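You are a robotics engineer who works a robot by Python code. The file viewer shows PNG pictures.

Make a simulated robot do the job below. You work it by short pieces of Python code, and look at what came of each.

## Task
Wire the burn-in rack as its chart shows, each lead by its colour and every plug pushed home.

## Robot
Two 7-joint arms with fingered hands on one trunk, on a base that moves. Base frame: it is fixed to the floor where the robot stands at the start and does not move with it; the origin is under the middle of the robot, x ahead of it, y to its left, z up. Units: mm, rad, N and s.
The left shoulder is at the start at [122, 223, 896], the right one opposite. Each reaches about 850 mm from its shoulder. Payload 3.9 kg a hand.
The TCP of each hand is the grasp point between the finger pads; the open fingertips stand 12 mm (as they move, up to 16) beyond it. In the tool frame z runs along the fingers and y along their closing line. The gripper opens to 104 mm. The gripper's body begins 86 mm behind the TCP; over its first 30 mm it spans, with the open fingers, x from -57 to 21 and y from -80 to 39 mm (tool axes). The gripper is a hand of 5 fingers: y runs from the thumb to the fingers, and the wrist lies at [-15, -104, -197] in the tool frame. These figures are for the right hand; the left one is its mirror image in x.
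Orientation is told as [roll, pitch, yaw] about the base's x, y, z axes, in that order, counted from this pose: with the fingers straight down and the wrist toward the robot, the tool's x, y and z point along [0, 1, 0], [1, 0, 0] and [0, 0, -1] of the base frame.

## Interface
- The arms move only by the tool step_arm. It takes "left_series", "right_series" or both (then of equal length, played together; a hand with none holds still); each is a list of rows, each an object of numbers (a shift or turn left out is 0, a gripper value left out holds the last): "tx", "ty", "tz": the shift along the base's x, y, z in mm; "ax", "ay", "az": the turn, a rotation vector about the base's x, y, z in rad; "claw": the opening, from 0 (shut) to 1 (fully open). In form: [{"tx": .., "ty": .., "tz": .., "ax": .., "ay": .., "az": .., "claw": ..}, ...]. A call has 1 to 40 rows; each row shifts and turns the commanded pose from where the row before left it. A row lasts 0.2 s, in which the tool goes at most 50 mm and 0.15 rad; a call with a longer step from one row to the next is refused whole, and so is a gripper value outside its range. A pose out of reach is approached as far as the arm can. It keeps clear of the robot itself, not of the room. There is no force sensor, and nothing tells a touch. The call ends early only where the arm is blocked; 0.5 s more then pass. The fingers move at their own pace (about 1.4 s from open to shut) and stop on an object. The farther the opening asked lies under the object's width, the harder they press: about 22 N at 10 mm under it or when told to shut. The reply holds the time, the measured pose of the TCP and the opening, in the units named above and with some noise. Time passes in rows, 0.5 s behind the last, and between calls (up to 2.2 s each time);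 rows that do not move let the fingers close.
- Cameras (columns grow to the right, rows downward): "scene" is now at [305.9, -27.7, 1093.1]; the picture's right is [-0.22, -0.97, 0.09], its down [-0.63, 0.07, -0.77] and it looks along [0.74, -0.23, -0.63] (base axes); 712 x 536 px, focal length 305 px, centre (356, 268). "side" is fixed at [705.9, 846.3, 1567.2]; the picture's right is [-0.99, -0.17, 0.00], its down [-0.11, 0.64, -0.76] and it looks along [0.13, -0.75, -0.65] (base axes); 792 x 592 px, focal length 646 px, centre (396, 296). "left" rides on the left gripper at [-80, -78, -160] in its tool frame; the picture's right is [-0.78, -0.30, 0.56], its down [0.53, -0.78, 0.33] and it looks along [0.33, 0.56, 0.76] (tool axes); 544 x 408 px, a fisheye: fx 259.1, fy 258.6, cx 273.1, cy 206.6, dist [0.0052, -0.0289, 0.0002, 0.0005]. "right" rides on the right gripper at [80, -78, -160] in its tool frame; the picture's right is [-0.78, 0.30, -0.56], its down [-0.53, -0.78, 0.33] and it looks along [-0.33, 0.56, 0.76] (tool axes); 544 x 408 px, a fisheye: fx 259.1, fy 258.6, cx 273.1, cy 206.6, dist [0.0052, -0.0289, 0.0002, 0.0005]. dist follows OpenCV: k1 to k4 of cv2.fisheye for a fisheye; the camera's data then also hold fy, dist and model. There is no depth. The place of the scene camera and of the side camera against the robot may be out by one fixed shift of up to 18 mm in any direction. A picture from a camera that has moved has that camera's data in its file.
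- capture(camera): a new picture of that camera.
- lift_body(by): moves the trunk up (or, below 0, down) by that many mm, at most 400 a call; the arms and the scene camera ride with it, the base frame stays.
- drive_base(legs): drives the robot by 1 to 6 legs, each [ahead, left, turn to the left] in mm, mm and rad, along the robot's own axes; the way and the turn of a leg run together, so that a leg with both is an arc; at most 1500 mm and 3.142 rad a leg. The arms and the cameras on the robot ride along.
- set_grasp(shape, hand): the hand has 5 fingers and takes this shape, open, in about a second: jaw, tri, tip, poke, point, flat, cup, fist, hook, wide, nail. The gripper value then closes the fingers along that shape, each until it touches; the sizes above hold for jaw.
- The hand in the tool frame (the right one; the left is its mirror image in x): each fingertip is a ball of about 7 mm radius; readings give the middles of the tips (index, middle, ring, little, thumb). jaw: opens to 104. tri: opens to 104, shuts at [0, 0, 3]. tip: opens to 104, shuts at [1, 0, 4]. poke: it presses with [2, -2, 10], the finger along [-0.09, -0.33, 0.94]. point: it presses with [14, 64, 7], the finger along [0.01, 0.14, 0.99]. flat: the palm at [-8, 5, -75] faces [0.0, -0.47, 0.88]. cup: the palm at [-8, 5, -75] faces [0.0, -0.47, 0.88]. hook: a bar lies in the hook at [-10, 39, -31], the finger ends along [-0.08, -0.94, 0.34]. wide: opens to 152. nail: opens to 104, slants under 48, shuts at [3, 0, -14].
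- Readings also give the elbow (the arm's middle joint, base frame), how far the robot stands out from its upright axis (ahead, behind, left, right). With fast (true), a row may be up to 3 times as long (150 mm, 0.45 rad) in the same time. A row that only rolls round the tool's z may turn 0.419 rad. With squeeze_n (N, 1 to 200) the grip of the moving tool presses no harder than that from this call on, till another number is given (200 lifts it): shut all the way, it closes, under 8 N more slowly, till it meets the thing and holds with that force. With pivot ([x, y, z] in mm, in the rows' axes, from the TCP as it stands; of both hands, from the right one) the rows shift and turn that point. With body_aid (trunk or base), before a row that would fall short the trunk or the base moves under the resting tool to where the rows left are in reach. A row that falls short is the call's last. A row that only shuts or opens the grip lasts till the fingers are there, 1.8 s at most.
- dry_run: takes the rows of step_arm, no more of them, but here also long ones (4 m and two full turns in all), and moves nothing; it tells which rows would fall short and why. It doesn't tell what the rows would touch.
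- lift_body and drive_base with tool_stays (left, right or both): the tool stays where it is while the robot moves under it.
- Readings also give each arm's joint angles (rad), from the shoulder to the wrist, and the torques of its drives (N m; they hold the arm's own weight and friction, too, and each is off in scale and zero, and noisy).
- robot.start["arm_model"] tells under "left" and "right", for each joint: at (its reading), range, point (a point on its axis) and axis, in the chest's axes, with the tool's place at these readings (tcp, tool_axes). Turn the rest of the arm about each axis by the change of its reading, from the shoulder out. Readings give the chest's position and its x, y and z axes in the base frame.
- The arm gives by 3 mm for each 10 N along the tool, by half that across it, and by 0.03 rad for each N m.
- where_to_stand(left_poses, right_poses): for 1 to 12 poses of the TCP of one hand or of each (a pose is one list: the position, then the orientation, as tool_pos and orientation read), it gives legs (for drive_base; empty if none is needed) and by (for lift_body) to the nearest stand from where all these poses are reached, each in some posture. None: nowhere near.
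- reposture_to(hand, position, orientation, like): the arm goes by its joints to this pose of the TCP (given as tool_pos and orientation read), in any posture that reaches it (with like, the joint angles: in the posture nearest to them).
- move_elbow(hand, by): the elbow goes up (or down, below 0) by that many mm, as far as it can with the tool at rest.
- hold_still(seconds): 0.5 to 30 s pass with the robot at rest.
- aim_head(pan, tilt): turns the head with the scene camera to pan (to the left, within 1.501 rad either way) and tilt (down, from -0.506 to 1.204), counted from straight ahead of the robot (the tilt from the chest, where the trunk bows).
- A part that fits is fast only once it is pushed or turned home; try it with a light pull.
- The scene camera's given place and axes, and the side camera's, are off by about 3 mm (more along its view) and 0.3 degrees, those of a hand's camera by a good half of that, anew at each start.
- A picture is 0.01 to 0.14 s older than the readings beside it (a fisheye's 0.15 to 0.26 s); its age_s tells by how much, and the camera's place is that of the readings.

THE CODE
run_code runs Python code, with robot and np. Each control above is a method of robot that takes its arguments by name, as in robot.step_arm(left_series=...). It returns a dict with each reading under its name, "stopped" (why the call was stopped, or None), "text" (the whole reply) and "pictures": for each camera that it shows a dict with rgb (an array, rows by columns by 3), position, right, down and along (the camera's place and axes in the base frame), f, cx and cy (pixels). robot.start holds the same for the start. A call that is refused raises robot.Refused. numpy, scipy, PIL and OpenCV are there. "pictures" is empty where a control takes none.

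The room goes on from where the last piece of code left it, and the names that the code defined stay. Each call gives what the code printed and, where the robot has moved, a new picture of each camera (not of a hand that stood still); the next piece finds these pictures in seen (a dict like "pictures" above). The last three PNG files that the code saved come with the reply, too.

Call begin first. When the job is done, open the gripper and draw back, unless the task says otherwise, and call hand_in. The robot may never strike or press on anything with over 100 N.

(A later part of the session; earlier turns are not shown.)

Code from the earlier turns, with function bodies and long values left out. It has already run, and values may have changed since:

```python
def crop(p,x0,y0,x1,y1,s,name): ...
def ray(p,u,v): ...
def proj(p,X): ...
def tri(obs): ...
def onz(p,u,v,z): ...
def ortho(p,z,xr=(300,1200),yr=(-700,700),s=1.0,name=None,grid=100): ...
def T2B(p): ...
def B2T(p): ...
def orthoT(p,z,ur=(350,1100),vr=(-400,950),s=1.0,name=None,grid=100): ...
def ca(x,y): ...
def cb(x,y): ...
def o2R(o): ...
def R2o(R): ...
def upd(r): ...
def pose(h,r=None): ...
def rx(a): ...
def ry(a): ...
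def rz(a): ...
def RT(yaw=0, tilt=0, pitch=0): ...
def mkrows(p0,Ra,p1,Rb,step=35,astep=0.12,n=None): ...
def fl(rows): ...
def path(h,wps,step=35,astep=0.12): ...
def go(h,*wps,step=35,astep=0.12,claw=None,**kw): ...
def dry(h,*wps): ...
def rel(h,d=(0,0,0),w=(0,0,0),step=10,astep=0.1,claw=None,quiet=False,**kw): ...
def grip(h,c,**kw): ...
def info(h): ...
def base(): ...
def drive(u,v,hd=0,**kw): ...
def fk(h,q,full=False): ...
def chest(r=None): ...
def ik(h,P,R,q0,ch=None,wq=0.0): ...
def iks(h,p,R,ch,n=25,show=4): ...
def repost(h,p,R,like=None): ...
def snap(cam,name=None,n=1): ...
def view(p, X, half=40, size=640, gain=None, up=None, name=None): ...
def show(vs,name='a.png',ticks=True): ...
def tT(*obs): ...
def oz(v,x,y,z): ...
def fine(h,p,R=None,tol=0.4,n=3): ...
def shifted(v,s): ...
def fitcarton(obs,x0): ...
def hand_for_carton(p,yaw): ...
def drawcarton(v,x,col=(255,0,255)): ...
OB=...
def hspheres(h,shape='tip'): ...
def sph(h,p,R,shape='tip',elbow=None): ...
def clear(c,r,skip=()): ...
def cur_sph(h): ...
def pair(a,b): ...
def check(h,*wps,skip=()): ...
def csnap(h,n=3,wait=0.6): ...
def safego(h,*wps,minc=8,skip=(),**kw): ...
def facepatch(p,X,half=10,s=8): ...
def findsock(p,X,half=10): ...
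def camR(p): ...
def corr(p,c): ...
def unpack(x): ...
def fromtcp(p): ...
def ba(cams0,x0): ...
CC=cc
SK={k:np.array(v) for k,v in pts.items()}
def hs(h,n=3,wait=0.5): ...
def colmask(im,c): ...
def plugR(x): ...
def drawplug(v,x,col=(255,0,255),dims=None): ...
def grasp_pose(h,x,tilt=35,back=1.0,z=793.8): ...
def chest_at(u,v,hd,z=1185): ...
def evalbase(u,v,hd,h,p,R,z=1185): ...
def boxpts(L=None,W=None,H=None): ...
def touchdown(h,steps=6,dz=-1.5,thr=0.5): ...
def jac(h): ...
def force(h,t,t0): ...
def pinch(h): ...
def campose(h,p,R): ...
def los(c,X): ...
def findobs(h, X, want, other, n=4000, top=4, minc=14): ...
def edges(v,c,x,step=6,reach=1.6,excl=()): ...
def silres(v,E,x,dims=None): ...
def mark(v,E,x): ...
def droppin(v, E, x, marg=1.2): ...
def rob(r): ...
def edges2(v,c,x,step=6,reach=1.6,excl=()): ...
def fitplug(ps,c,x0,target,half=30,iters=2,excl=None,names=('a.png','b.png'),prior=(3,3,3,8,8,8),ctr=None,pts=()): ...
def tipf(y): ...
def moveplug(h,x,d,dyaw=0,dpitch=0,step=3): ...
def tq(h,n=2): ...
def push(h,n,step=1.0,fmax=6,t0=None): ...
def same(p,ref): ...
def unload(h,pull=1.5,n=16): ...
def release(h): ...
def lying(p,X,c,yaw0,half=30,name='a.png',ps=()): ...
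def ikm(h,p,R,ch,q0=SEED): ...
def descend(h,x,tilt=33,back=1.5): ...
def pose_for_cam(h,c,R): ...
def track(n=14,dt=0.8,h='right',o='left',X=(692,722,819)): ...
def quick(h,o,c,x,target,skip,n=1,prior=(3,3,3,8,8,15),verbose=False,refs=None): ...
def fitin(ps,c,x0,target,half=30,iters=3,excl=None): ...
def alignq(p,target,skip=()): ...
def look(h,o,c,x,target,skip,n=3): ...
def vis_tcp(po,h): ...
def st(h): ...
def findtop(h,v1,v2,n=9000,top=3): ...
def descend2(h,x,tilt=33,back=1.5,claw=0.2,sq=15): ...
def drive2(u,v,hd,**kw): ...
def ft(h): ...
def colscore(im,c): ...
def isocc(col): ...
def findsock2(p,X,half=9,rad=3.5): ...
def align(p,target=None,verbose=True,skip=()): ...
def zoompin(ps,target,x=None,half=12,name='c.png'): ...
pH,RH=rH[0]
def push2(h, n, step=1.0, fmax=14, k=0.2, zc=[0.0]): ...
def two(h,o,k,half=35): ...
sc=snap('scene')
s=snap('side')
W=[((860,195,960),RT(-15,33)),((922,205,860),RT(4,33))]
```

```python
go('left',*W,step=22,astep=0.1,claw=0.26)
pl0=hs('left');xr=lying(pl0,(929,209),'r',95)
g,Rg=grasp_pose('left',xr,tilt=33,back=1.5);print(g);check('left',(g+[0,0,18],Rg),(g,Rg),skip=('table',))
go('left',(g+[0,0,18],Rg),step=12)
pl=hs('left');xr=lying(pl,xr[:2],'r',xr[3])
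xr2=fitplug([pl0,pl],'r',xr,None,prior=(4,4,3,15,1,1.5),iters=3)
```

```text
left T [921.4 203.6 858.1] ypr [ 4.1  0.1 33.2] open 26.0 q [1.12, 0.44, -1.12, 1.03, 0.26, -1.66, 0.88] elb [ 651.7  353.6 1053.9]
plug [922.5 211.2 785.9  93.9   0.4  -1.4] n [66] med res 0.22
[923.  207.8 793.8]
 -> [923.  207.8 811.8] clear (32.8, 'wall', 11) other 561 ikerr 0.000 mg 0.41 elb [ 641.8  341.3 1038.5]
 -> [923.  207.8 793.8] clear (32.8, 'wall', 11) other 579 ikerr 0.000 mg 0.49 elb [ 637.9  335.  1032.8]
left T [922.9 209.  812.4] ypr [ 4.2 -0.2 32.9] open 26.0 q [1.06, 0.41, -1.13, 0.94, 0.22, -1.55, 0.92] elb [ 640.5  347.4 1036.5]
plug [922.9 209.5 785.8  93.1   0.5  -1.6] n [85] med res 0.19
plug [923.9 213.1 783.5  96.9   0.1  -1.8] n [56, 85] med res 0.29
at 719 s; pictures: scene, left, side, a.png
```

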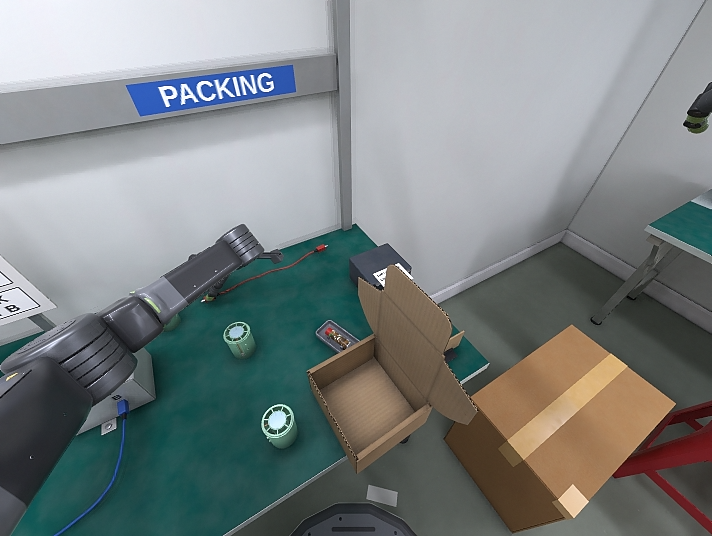

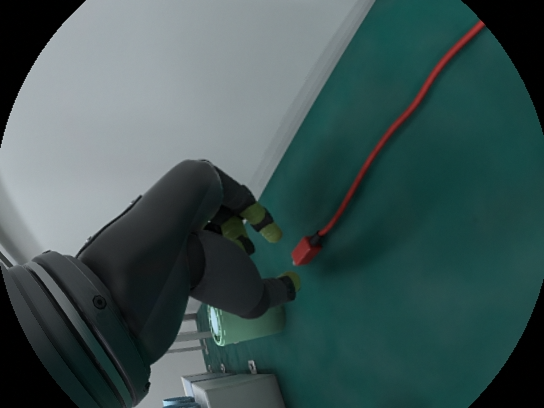

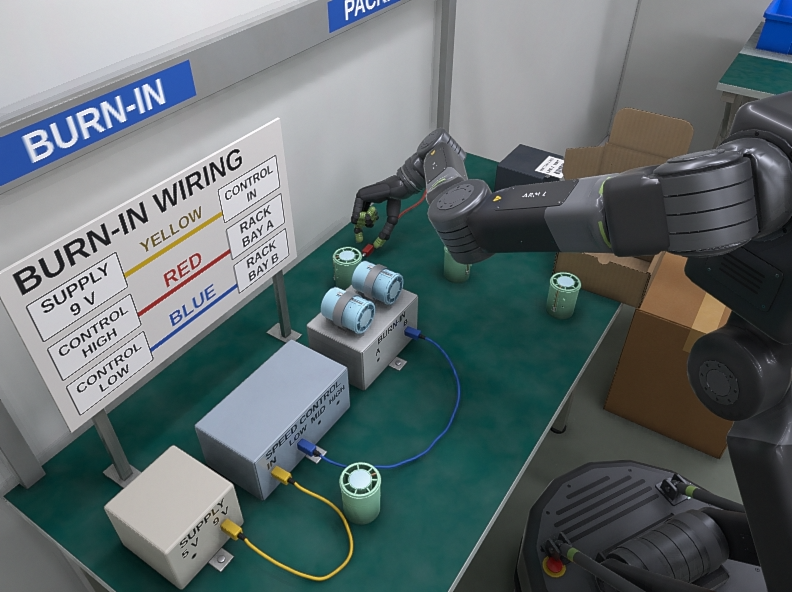

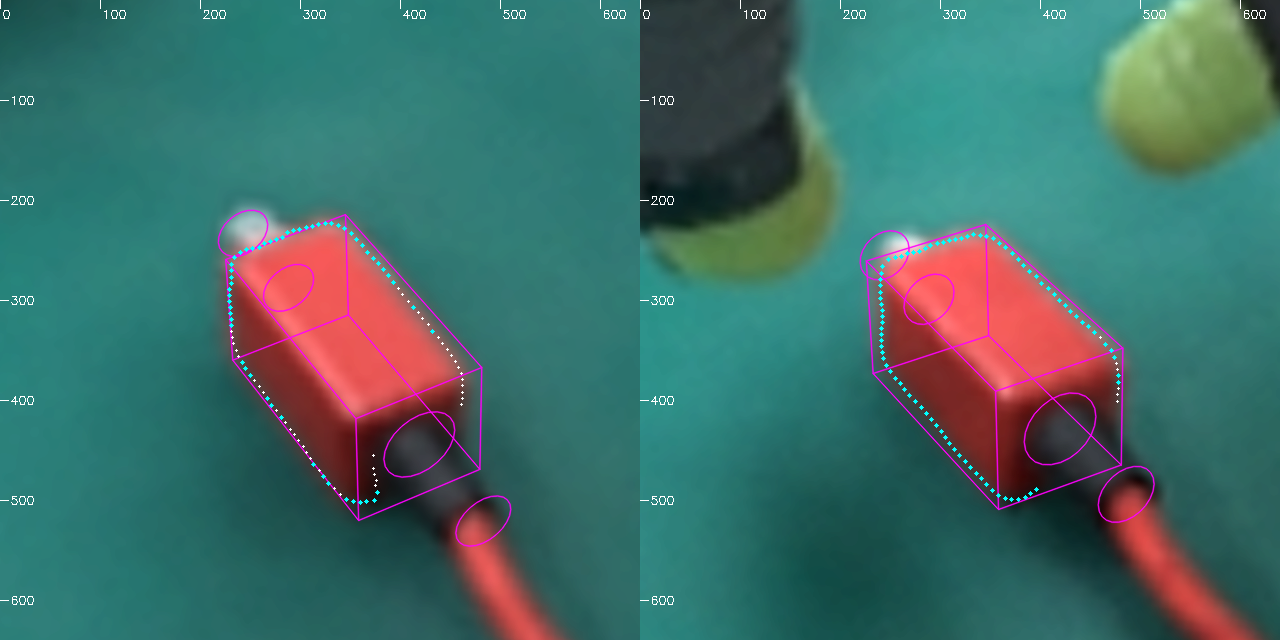

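```python
xr=np.array([923.5,211.5,784.8,94.5,0,0])
t0=descend2('left',xr,sq=14)
pl=hs('left');P,R=pose('left');c=B2T(P+R@np.array([0,-0.3,3.6]))
xh=fitplug([pl],'r',np.r_[xr[:2],P[2]-6.3,xr[3],0,0],None,prior=(4,4,0.3,10,1,1.5),iters=3);print('tips',c)
```

```text
left T [923.3 206.8 806.4] ypr [ 4.2 -0.2 32.9] open 22.4 q [1.06, 0.4, -1.13, 0.91, 0.22, -1.54, 0.92] elb [ 639.4  342.  1035.1]
left T [924.9 209.8 797.6] ypr [ 4.6  0.3 33.3] open 20.7 q [1.05, 0.38, -1.13, 0.86, 0.21, -1.51, 0.92] elb [ 638.   334.3 1033.5]
left T [924.1 206.5 797.6] ypr [ 4.5  0.1 32.7] open 20.7 q [1.05, 0.38, -1.13, 0.86, 0.21, -1.51, 0.93] elb [ 638.   334.3 1033.5]
[923.5 207.2 796.5] [-0.6  0.2  0.6]
[924.4 206.5 796.4] [-0.7  0.1  0.3]
[924.  206.9 795.5] [ 0.2  0.3 -0.2]
[923.2 208.3 794.9] [-0.8  0.1  0.7]
[924.4 205.6 792.3] [-0.1  0.3 -0.4]
[924.1 207.5 792.4] [-0.7 -0.1  0.7]
[923.9 207.4 792.1] [-0.4  1.1  3.4]
goal [924.1 208.1 793.8] [-0.2, 16.9, 3.9] [-0.1, -18.5, 2.4]
plug [923.1 210.3 785.6  95.6   0.2  -0.5] n [69] med res 0.11
tips [923.6 208.6 789. ]
at 726 s; pictures: scene, left, side, a.png
```

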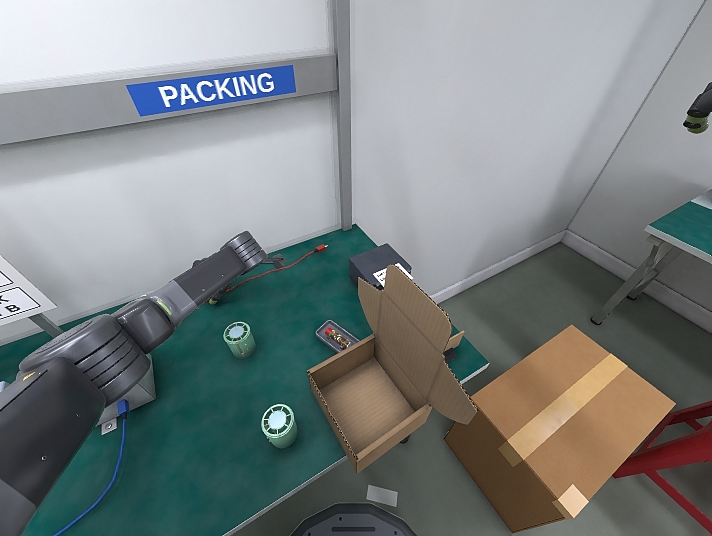

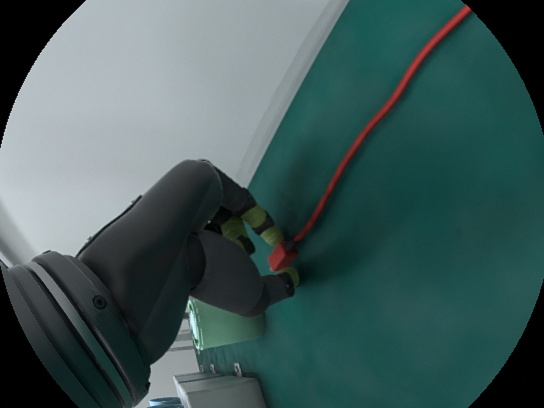

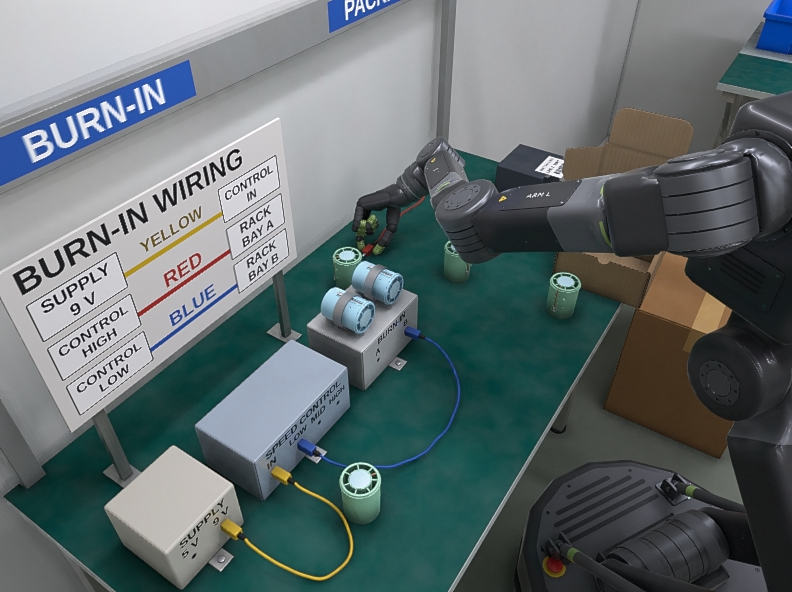

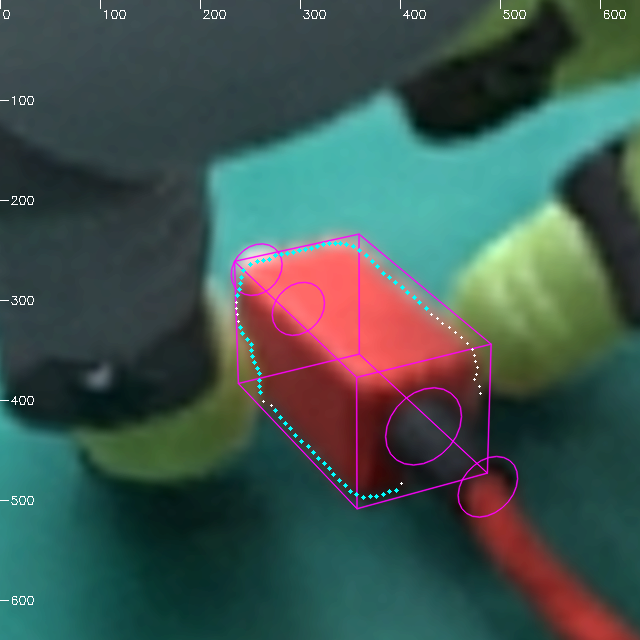

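```python
rel('left',(0,0,0.8),quiet=True)
r=upd(robot.step_arm(left_series=[{'claw':c} for c in [0.16,0.12,0.06,0.0,0.0]],squeeze_n=14));ft('left')
rel('left',(0,-3,18),step=5);ft('left')
W=[((912,195,900),RT(-10,42)),((895,195,1020),RT(-28,60)),((870,205,1130),RT(-42,82)),((835,220,1230),RT(-52,95)),((715,265,1260),RT(-65,92))]
check('left',*W,skip=('table',))
pl=hs('left');P,R=pose('left');view(pl,B2T(P),30,name='a.png');
```

```text
727.8 left open 15.0 [-1.2 12.6  3.1] [  0.2 -11.1   2. ] dist 23.8
left T [924.4 203.8 810.2] ypr [ 4.6  0.1 32.7] open 14.9 q [1.08, 0.39, -1.16, 0.9, 0.26, -1.54, 0.93] elb [ 643.2  340.7 1038.7]
729.1 left open 14.9 [-1.2 12.6  3.1] [  0.2 -11.1   2. ] dist 23.8
 -> [912. 195. 900.] clear (38.0, 'wall', 11) other 511 ikerr 0.000 mg 0.30 elb [ 660.4  368.6 1067.8]
 -> [ 895.  195. 1020.] clear (61.5, 'wall', 0) other 449 ikerr 0.000 mg 0.17 elb [ 674.7  398.1 1117.1]
 -> [ 870.  205. 1130.] clear (81.4, 'beam', 0) other 427 ikerr 0.000 mg 0.13 elb [ 677.3  433.9 1164.7]
 -> [ 835.  220. 1230.] clear (94.8, 'beam', 7) other 427 ikerr 0.000 mg 0.14 elb [ 666.9  478.2 1204.9]
 -> [ 715.  265. 1260.] clear (146.9, 'beam', 7) other 444 ikerr 0.490 mg 0.05 elb [ 656.2  500.4 1231.6]
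at 730 s; pictures: scene, left, side, a.png
```

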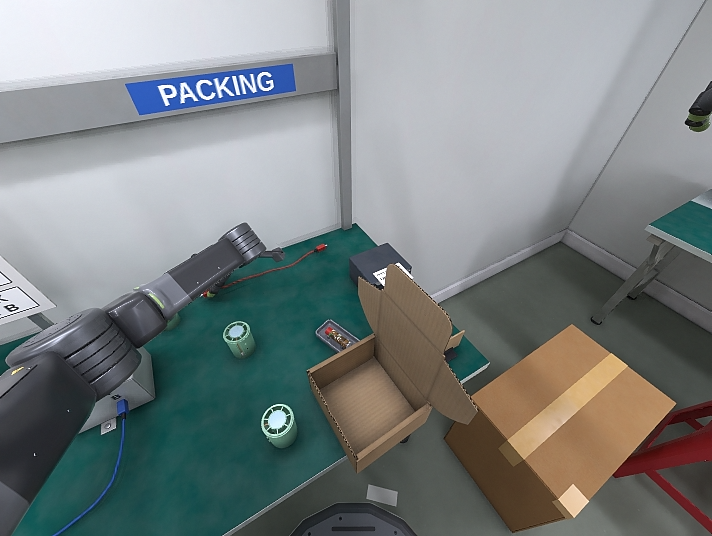

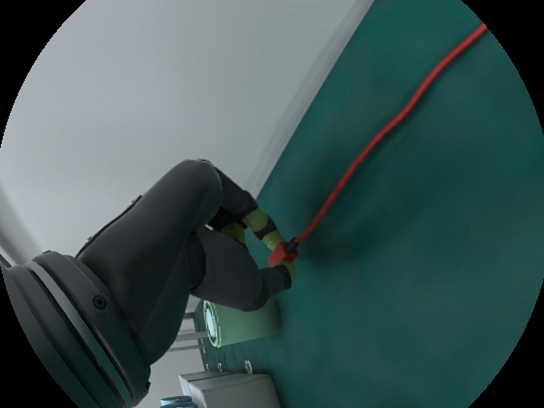

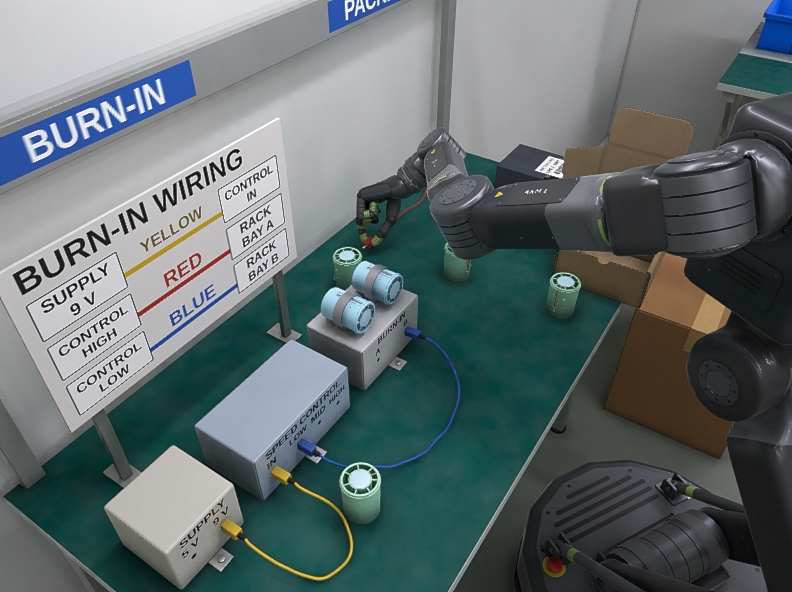

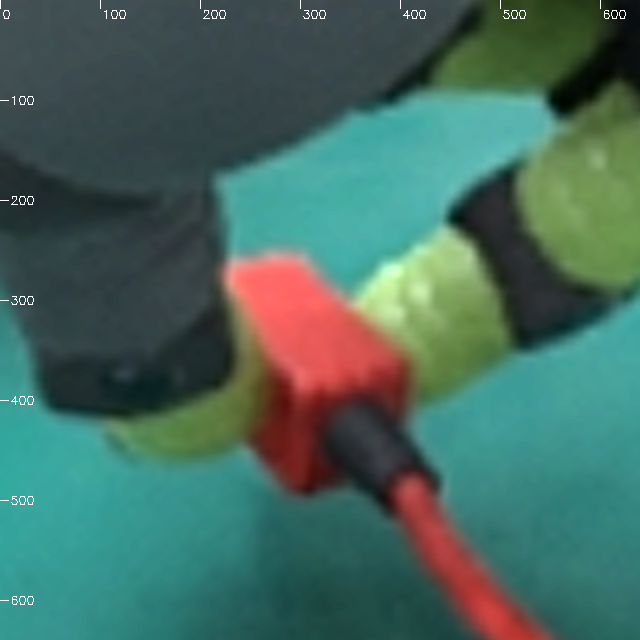

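```python
W=W[:4]+[((785,245,1275),RT(-62,90))];check('left',*W,skip=('table',))
go('left',*W,step=18,astep=0.08);upd(robot.hold_still(seconds=1.0));ft('left')
```

```text
-> [912. 195. 900.] clear (37.9, 'wall', 11) other 511 ikerr 0.000 mg 0.30 elb [ 660.4  368.6 1067.8]
 -> [ 895.  195. 1020.] clear (61.5, 'wall', 0) other 449 ikerr 0.000 mg 0.17 elb [ 674.8  398.1 1117. ]
 -> [ 870.  205. 1130.] clear (81.4, 'beam', 0) other 427 ikerr 0.000 mg 0.13 elb [ 677.4  433.9 1164.7]
 -> [ 835.  220. 1230.] clear (94.8, 'beam', 7) other 427 ikerr 0.000 mg 0.14 elb [ 667.   478.2 1204.8]
 -> [ 785.  245. 1275.] clear (148.4, 'beam', 7) other 453 ikerr 0.000 mg 0.13 elb [ 644.6  528.8 1224.8]
left T [ 784.5  244.9 1272.7] ypr [-62.3   0.   90. ] open 15.8 q [1.76, 1.05, -1.32, 2.4, 0.3, -1.75, -0.2] elb [ 646.3  528.6 1226.5]
738.0 left open 14.2 [-1.2 12.6  3.1] [  0.6 -12.    4.1] dist 24.7
at 738 s; pictures: scene, left, side
```

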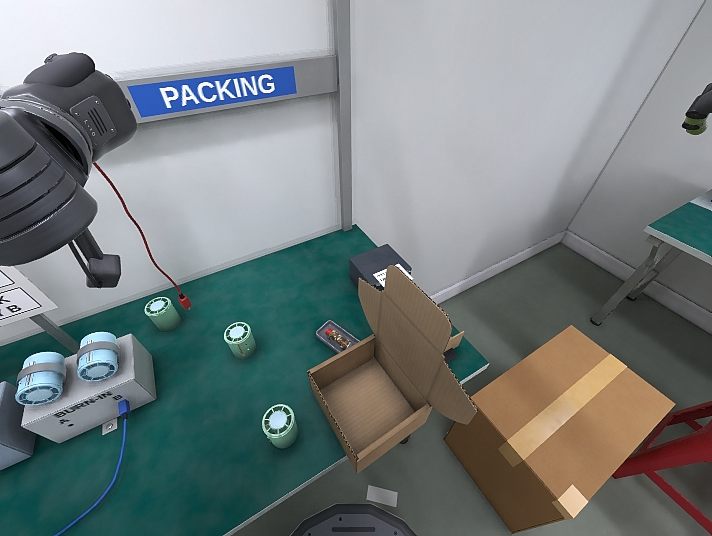

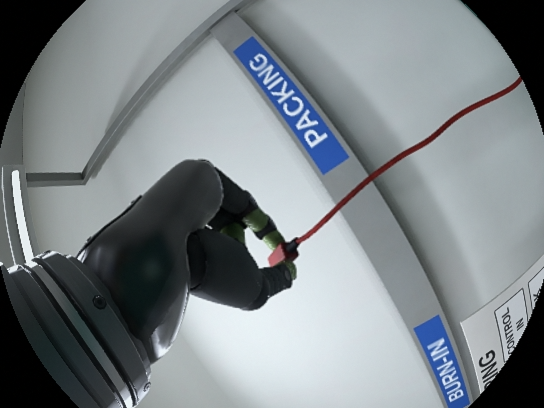

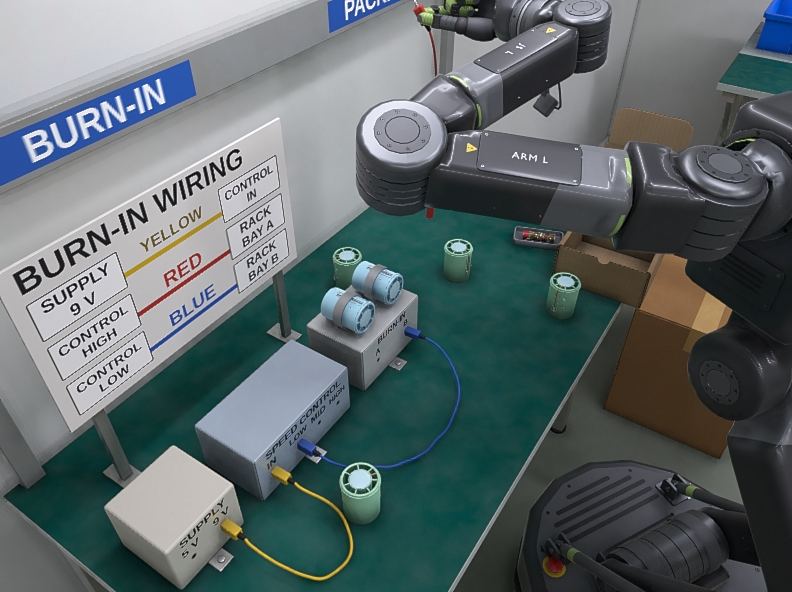

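```python
drive2(200,335,-14,tool_stays='left');ft('left')
W=[((660,330,1275),RT(-80,90))];check('left',*W);go('left',*W,step=15,astep=0.06)
drive2(180,470,0,tool_stays='left');info('left');info('right');ft('left')
evalbase(180,470,0,'right',(560,370,794),RT(5,-33));evalbase(180,470,0,'right',(580,350,794),RT(20,-33))
W=[((625,340,1200),RT(-85,88)),((620,345,1150),RT(-85,85)),((622,370,1125),RT(-85,82)),((630,425,1075),RT(-84,75)),((645,490,990),RT(-84,60)),((662,550,905),RT(-86,42)),((675,572,850),RT(-89,35))]
check('left',*W)
```

```text
base T [200.8 333.9] hdg -14.4 chest [ 180.   338.  1187.2] [-302.0, 89.0] [609.0, 366.0, 357.0, 614.0]
745.1 left open 12.4 [-1.2 12.6  3.1] [ -1.2 -12.4   2.9] dist 25.0
 -> [ 660.  330. 1275.] clear (196.2, 'beam', 7) other 275 ikerr 0.000 mg 0.06 elb [ 572.2  669.3 1234.5]
left T [ 660.   333.6 1274.5] ypr [-80.3  -0.3  90. ] open 12.3 q [1.76, 0.7, -1.25, 2.46, 0.4, -1.59, -0.16] elb [ 573.2  675.3 1232.9]
base T [177.  471.1] hdg 0.5 chest [ 158.8  467.8 1185.2] [-300.0, 92.0] [497.0, 368.0, 287.0, 614.0]
left T [ 661.1  332.5 1275.1] ypr [-80.   -0.1  89.9] open 13.0 q [1.77, 0.06, -1.36, 1.91, 0.25, -1.41, -0.14] elb [ 522.   694.1 1241.8]
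right T [ 595.4   95.2 1269.5] ypr [ 55.6   0.1 -44.8] open 31.7 q [2.16, 1.41, -1.3, 2.02, 1.6, -1.38, -0.56] elb [ 259.   -74.2 1225.6]
754.4 left open 13.0 [-1.2 12.6  3.1] [  0.1 -11.5   2.4] dist 24.1
(180, 470, 0) right err 0.000 mg 0.05 [1.0, 0.35, -1.69, 1.94, 0.21, -1.96, 1.25] elb [ 457.1  154.6 1004.3]
(180, 470, 0) right err 0.000 mg 0.29 [0.79, 0.51, -1.46, 2.03, -0.02, -1.72, 0.84] elb [403.8 103.8 972.2]
 -> [ 625.  340. 1200.] clear (253.8, 'chart', 8) other 121 ikerr 0.000 mg 0.42 elb [ 523.1  710.9 1198.3]
 -> [ 620.  345. 1150.] clear (244.7, 'rackfans', 8) other 156 ikerr 0.000 mg 0.38 elb [ 522.7  715.5 1169.1]
 -> [ 622.  370. 1125.] clear (220.4, 'rackfans', 7) other 187 ikerr 0.000 mg 0.33 elb [ 518.6  743.6 1155.5]
 -> [ 630.  425. 1075.] clear (173.0, 'rackfans', 7) other 238 ikerr 0.000 mg 0.24 elb [ 499.7  804.9 1133.2]
 -> [645. 490. 990.] clear (98.7, 'rackfans', 7) other 297 ikerr 0.000 mg 0.24 elb [ 457.   879.  1116.6]
 -> [662. 550. 905.] clear (59.5, 'ctrl', 7) other 394 ikerr 0.000 mg 0.30 elb [ 426.5  919.9 1132.8]
 -> [675. 572. 850.] clear (32.7, 'ctrl', 0) other 495 ikerr 0.000 mg 0.56 elb [ 435.7  913.2 1147.6]
at 754 s; pictures: scene, right, left, side
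```

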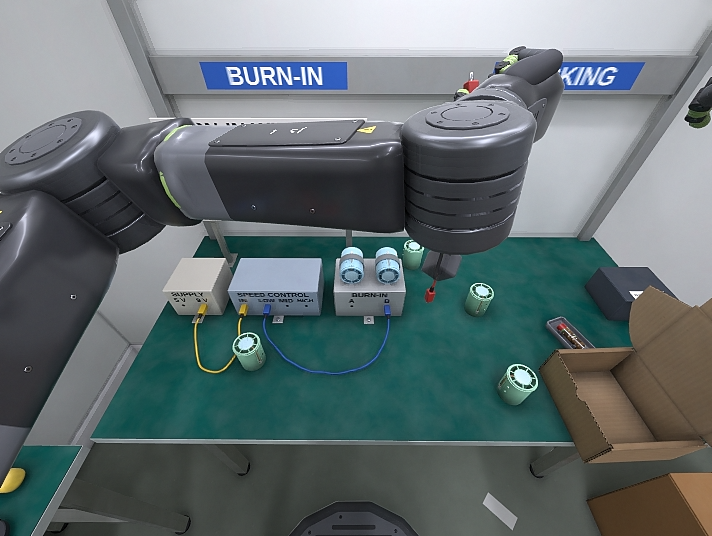

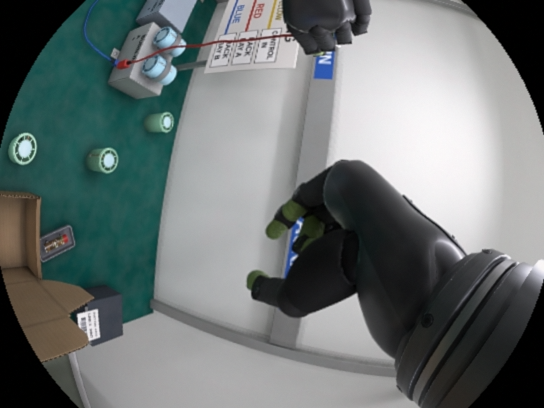

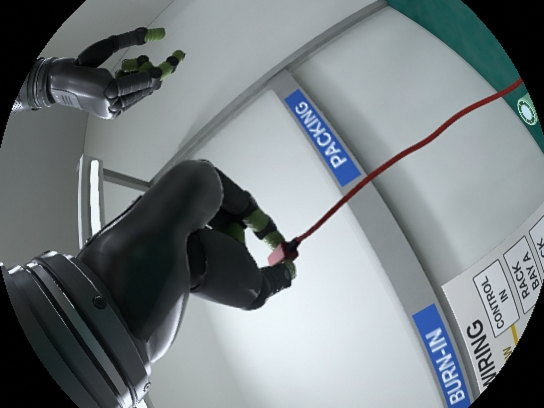

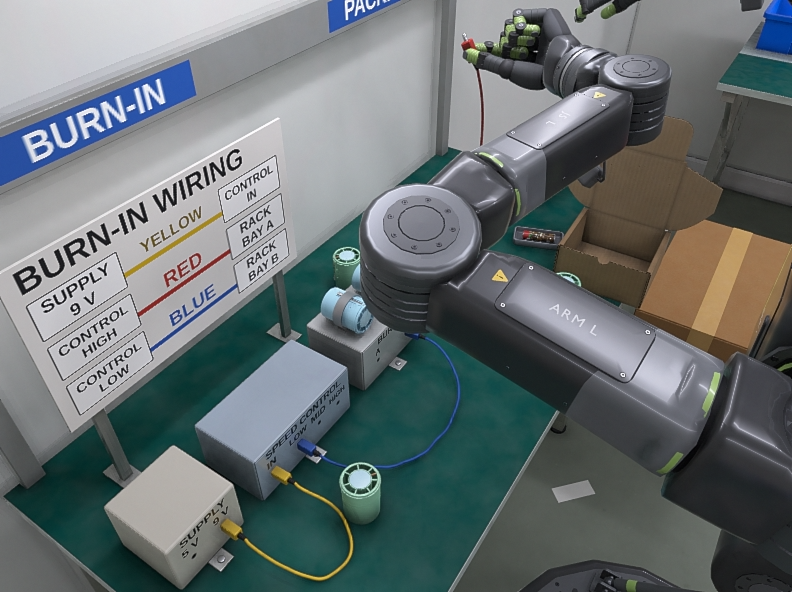

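```python
W=[((615,335,1200),RT(-85,88)),((610,338,1150),RT(-85,85)),((612,365,1125),RT(-85,82)),((622,420,1075),RT(-84,75)),((640,490,990),RT(-84,60)),((660,550,905),RT(-86,42)),((675,572,850),RT(-89,35))]
go('left',*W[:5],step=14,astep=0.06);ft('left')
```

```text
left T [640.2 491.  990. ] ypr [-84.3  -0.1  60.2] open 13.0 q [1.35, 0.67, -1.62, 2.27, 0.17, -1.03, 0.11] elb [ 458.1  884.6 1116.5]
760.6 left open 13.0 [-1.2 12.6  3.1] [  0.1 -11.5   2.4] dist 24.1
at 761 s; pictures: scene, left, side
```

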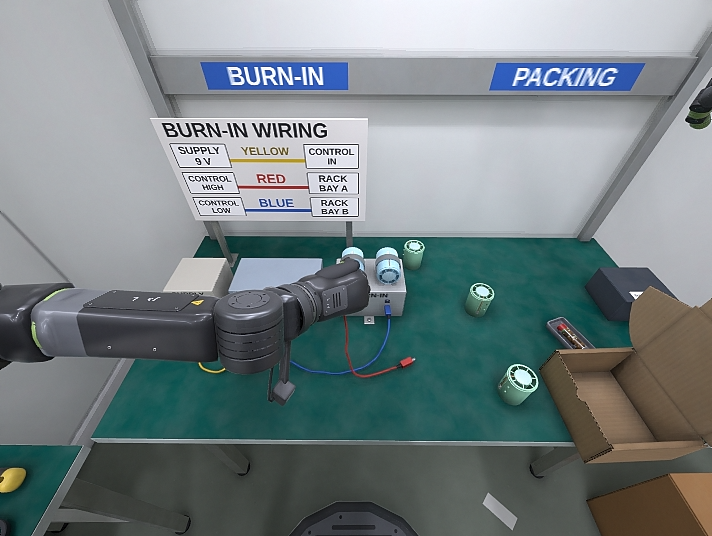

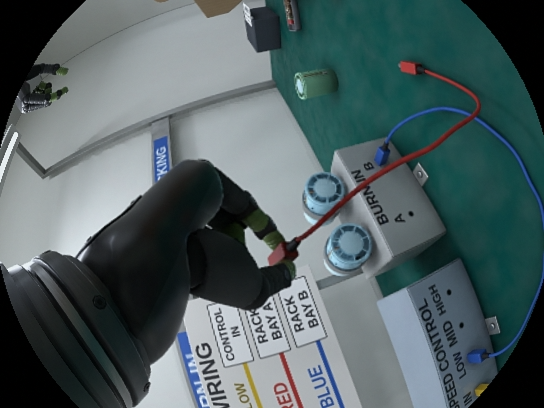

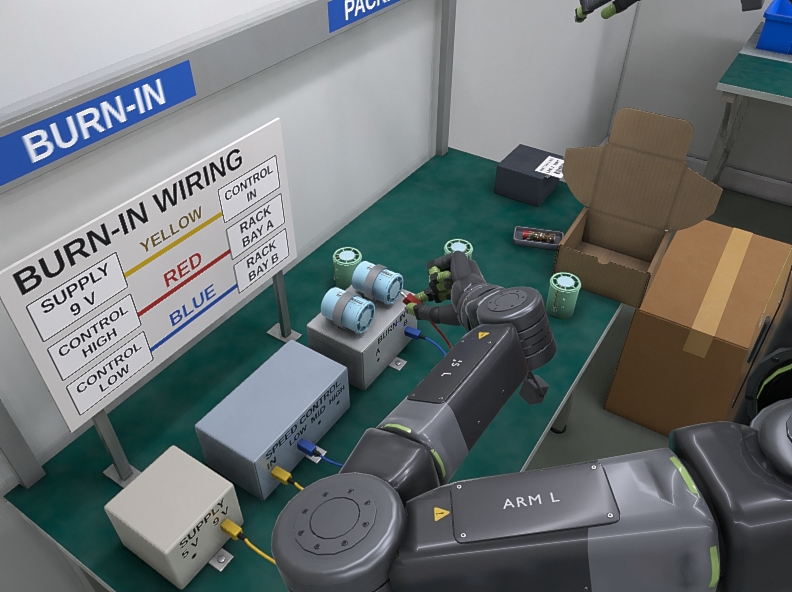

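```python
go('left',*W[5:],((681,580,826),RT(-90.4,33)),step=12,astep=0.06);ft('left')
oth=sph('left',(698,580,824),RT(-92,33))
print('high');rH=findobs('right',SK['HIGH']-[8,0,0],SK['HIGH']+[-32,-112,103],oth,n=6000)
print('low');rLo=findobs('right',SK['HIGH']-[8,0,0],SK['HIGH']+[-68,-170,45],oth,n=9000)
```

```text
left T [680.2 579.2 826.5] ypr [-90.1   0.   32.8] open 12.9 q [1.51, 0.75, -2.05, 1.77, 0.97, -0.25, -0.34] elb [ 444.8  907.8 1153.4]
765.3 left open 12.9 [-1.2 12.6  3.1] [  0.1 -11.5   2.4] dist 24.1
high
[108.5 -53.6 -17.5] p [789.8 632.9 910.4] cam [685.4 468.3 922.7] uv [103.3 155. ] cl 19.2 oth 25 mg 0.44
[106.4 -69.8 -22.7] p [779.9 637.5 957.1] cam [685.8 469.8 922.7] uv [ 63.5 116.7] cl 18.1 oth 27 mg 0.56
[109.8 -61.5   1.4] p [831.8 607.3 913.8] cam [687.2 476.2 921. ] uv [128.4  65.4] cl 20.1 oth 41 mg 0.46
[105.2 -49.2 -17. ] p [796.7 619.7 896. ] cam [683.2 462.6 920.6] uv [123.4 154.2] cl 14.9 oth 28 mg 0.44
low
[ 96.4 -91.4 -14.3] p [767.1 527.1 961.4] cam [647.2 397.4 878.2] uv [174.4  57.7] cl 14.3 oth 26 mg 0.85
[ 91.7 -98.8 -17. ] p [745.3 532.6 973.1] cam [632.7 407.3 874.3] uv [163.1  55.8] cl 26.4 oth 21 mg 0.58
[ 86.9 -97.5 -29.5] p [743.3 549.6 975.9] cam [646.2 407.6 883.6] uv [147.4  66.3] cl 29.1 oth 15 mg 0.84
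[ 82.7 -96.7 -24.2] p [754.7 520.4 963.4] cam [634.6 397.5 870.8] uv [183.9  54.7] cl 16.6 oth 21 mg 0.74
at 765 s; pictures: scene, left, side
```

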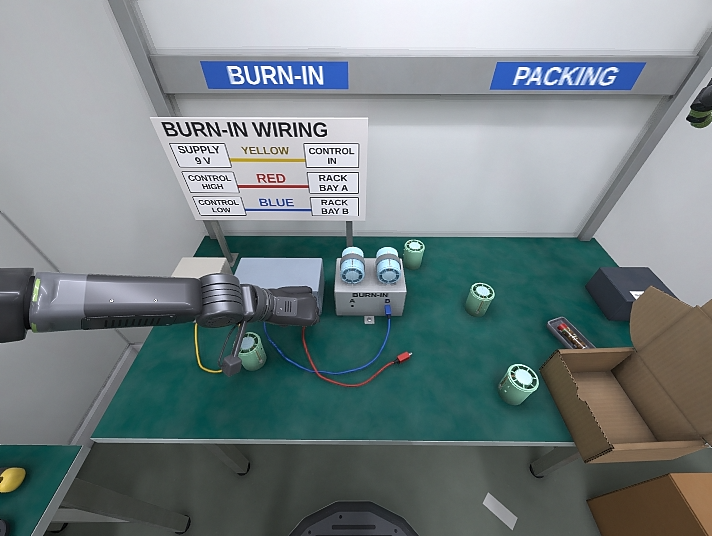

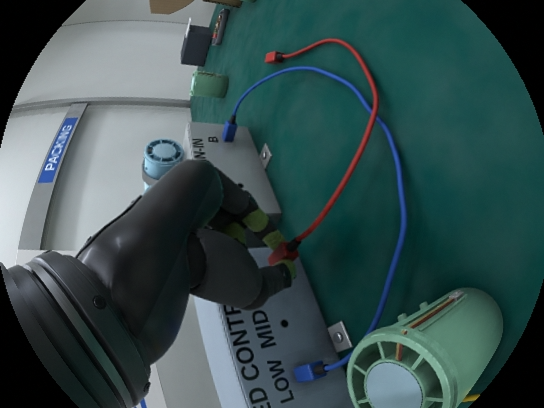

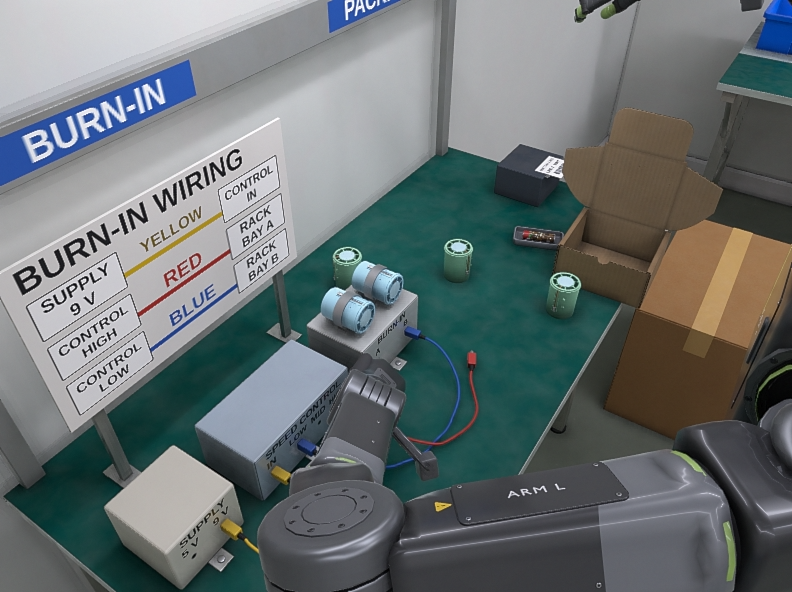

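```python
pH,RH=rH[2];pL,RL=rLo[1]
r=upd(robot.move_elbow(hand='left',by=-40))
W=[((690,330,1200),RT(70,-65,-8)),(pL+[0,-30,70],RL),(pL,RL)];check('right',*W,(pL+[10,0,25],RL),(pH+[-15,-20,40],RH),(pH,RH))
```

```text
-> [ 690.  330. 1200.] clear (90.2, 'lid', 15) other 306 ikerr 0.000 mg 0.28 elb [ 386.5  -15.2 1231.9]
 -> [ 745.3  502.6 1043.1] clear (20.6, 'lid', 15) other 90 ikerr 0.000 mg 0.29 elb [ 427.1   86.6 1014.6]
 -> [745.3 532.6 973.1] clear (26.4, 'rackfans', 6) other 24 ikerr 0.000 mg 0.80 elb [401.4 134.7 953.5]
 -> [755.3 532.6 998.1] clear (36.1, 'rackfans', 6) other 37 ikerr 0.000 mg 0.82 elb [419.7 128.4 974.6]
 -> [816.8 587.3 953.8] clear (38.6, 'rackfans', 6) other 47 ikerr 0.000 mg 0.56 elb [ 523.1  212.9 1177.2]
 -> [831.8 607.3 913.8] clear (20.1, 'rackfans', 4) other 43 ikerr 0.000 mg 0.46 elb [ 522.1  247.3 1139.8]
at 766 s; pictures: scene, side
```

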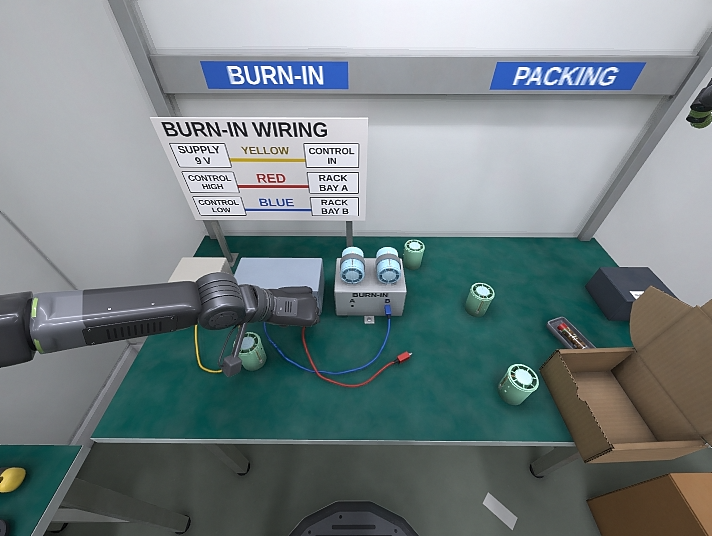

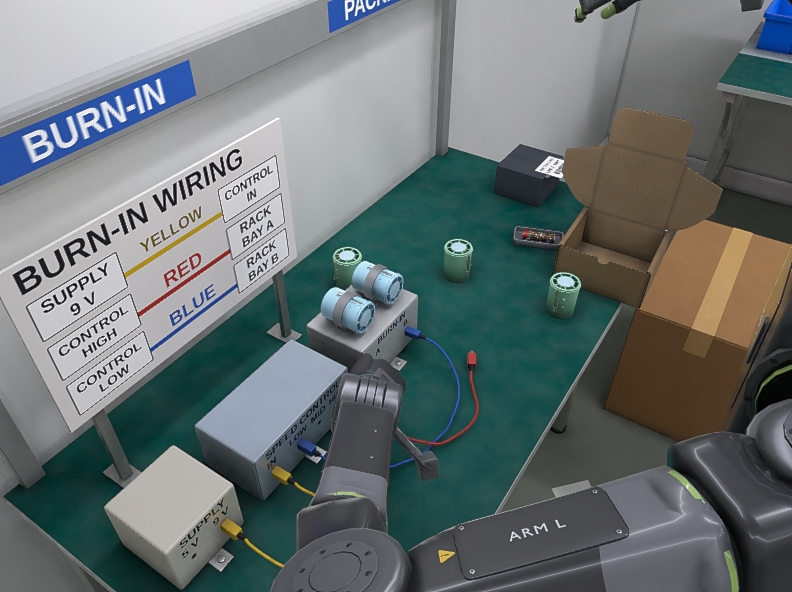

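```python
W=[((710,330,1230),RT(70,-55,-3)),((790,540,1080),RT(100,-60,0)),(pH+[-15,-20,40],RH),(pH,RH)];check('right',*W,(pH+[-15,-20,40],RH),(pL+[10,0,25],RL),(pL,RL))
go('right',*W[:3],step=30);go('right',W[3],step=12)
prH=hs('right');pl=corr(snap('left',n=3),CC['left']);ft('left')
sk=('IN','9V','LOW','B');P,R=pose('left');c=B2T(P+R@np.array([0,-0.3,3.6]))
ps=[align(prH,'HIGH',skip=sk),align(pl,'MID',skip=sk)]
x=fitplug(ps,'r',np.r_[c+[2,0,-3],0,0,0],'HIGH',prior=(3,3,3,8,8,3),iters=3)
```

```text
-> [ 710.  330. 1230.] clear (106.7, 'lid', 15) other 331 ikerr 0.000 mg 0.43 elb [ 408.    10.4 1264.6]
 -> [ 790.  540. 1080.] clear (98.6, 'chart', 8) other 138 ikerr 0.000 mg 0.53 elb [ 506.5  140.5 1198.1]
 -> [816.8 587.3 953.8] clear (39.5, 'rackfans', 6) other 74 ikerr 0.000 mg 0.62 elb [ 516.2  198.4 1126.4]
 -> [831.8 607.3 913.8] clear (20.1, 'rackfans', 4) other 43 ikerr 0.000 mg 0.50 elb [ 507.1  235.7 1077.4]
 -> [816.8 587.3 953.8] clear (27.7, 'rackfans', 6) other 59 ikerr 0.000 mg 0.57 elb [ 514.4  197.5 1117.9]
 -> [755.3 532.6 998.1] clear (38.6, 'rackfans', 6) other 47 ikerr 0.000 mg 0.71 elb [420.  128.1 975.2]
 -> [745.3 532.6 973.1] clear (26.4, 'rackfans', 6) other 24 ikerr 0.000 mg 0.83 elb [408.3 129.1 962.7]
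right T [818.1 588.7 954. ] ypr [108.5   0.7 -61.2] open 31.7 q [1.68, 0.14, -2.12, 1.22, 1.39, 0.08, -0.82] elb [ 524.3  219.6 1195. ]
right T [830.7 606.6 912.9] ypr [108.6   0.4 -61.7] open 31.7 q [1.59, 0.02, -2.22, 1.02, 1.27, 0.19, -0.65] elb [ 525.4  259.1 1174.9]
774.6 left open 13.0 [-1.2 12.6  3.1] [  0.1 -11.5   2.4] dist 24.1
align [('MID', [-0.5, 2.0], 0.97), ('HIGH', [-0.3, 1.9], 0.97)] shift [0.5 0.9 1.4] res 0.4
align [('MID', [0.5, 0.3], 0.99)] shift [0.2 0.3 0.2] res 0.1
plug [685.2 581.2 819.4   2.9  -1.5   0.5] n [34, 25] med res 0.18
tip - socket [-11.2, 2.13, 0.75] sd [0.15, 0.39, 0.36] ang sd [1.  1.  2.3]
at 775 s; pictures: scene, right, side, a.png
```

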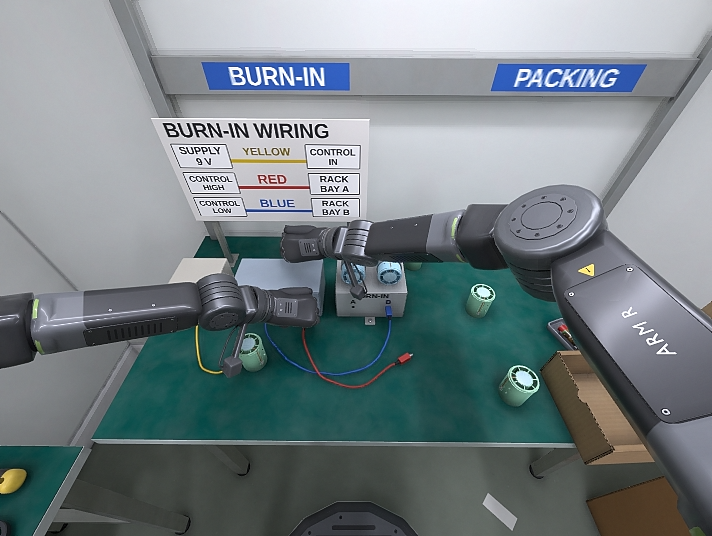

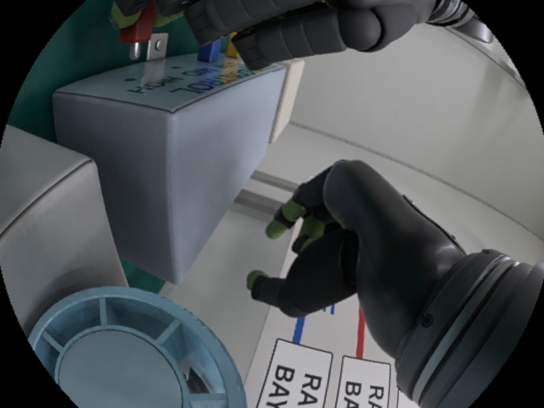

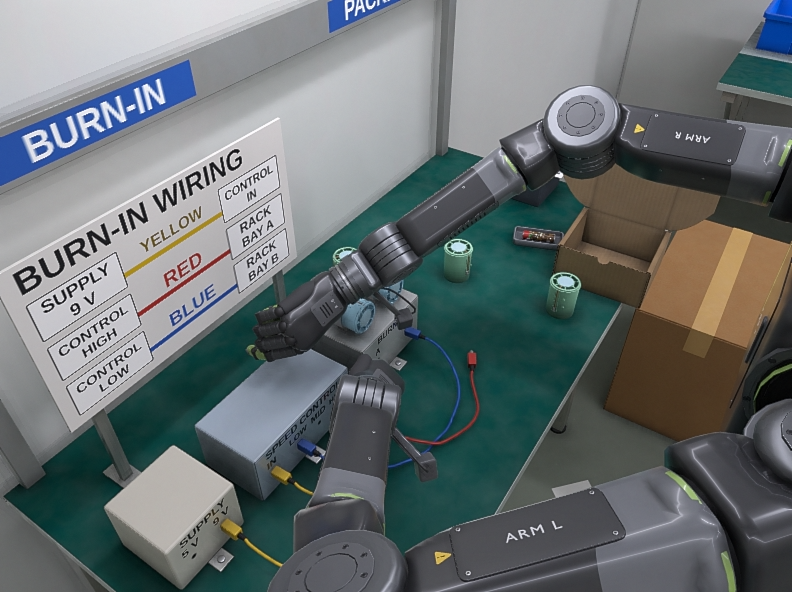

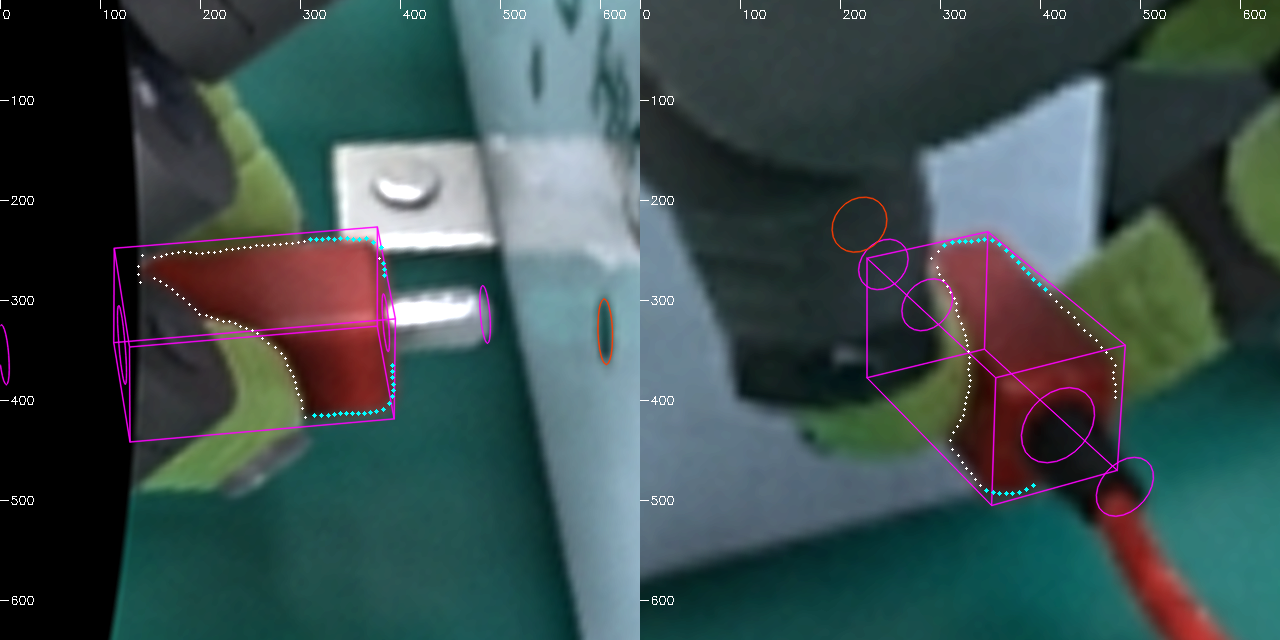

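```python
x=moveplug('left',x,[7.8,-2.1,-0.7],-3.0,1.2);ft('left')
prH=hs('right');pl=corr(snap('left',n=3),CC['left']);ft('left')
ps=[align(prH,'HIGH',skip=sk),align(pl,'MID',skip=sk)]
x=fitplug(ps,'r',x,'HIGH',prior=(3,3,3,5,5,2),iters=3)
ws=zoompin(ps[:1],'HIGH')
```

```text
left T [687.5 578.  826.5] ypr [-93.1  -0.1  31.5] open 13.0 q [1.41, 0.76, -1.89, 1.71, 1.36, -0.33, -0.81] elb [ 438.   909.2 1134.1]
776.4 left open 13.0 [-1.2 12.6  3.1] [  0.1 -11.5   2.4] dist 24.1
776.9 left open 13.0 [-1.2 12.6  3.1] [  0.1 -11.5   2.4] dist 24.1
align [('MID', [-1.0, 0.7], 0.96), ('HIGH', [-0.9, 0.4], 0.96)] shift [ 0.7 -0.3  0.5] res 1.0
align [('MID', [-0.7, -0.3], 0.99)] shift [-0.3 -0.5 -0.2] res 0.1
plug [692.1 578.5 819.9  -0.8  -1.7   1. ] n [36, 13] med res 0.10
tip - socket [-4.32, -1.98, 1.37] sd [0.13, 0.43, 0.43] ang sd [1.3 1.4 1.9]
at 777 s; pictures: scene, left, side, a.png, c.png
```

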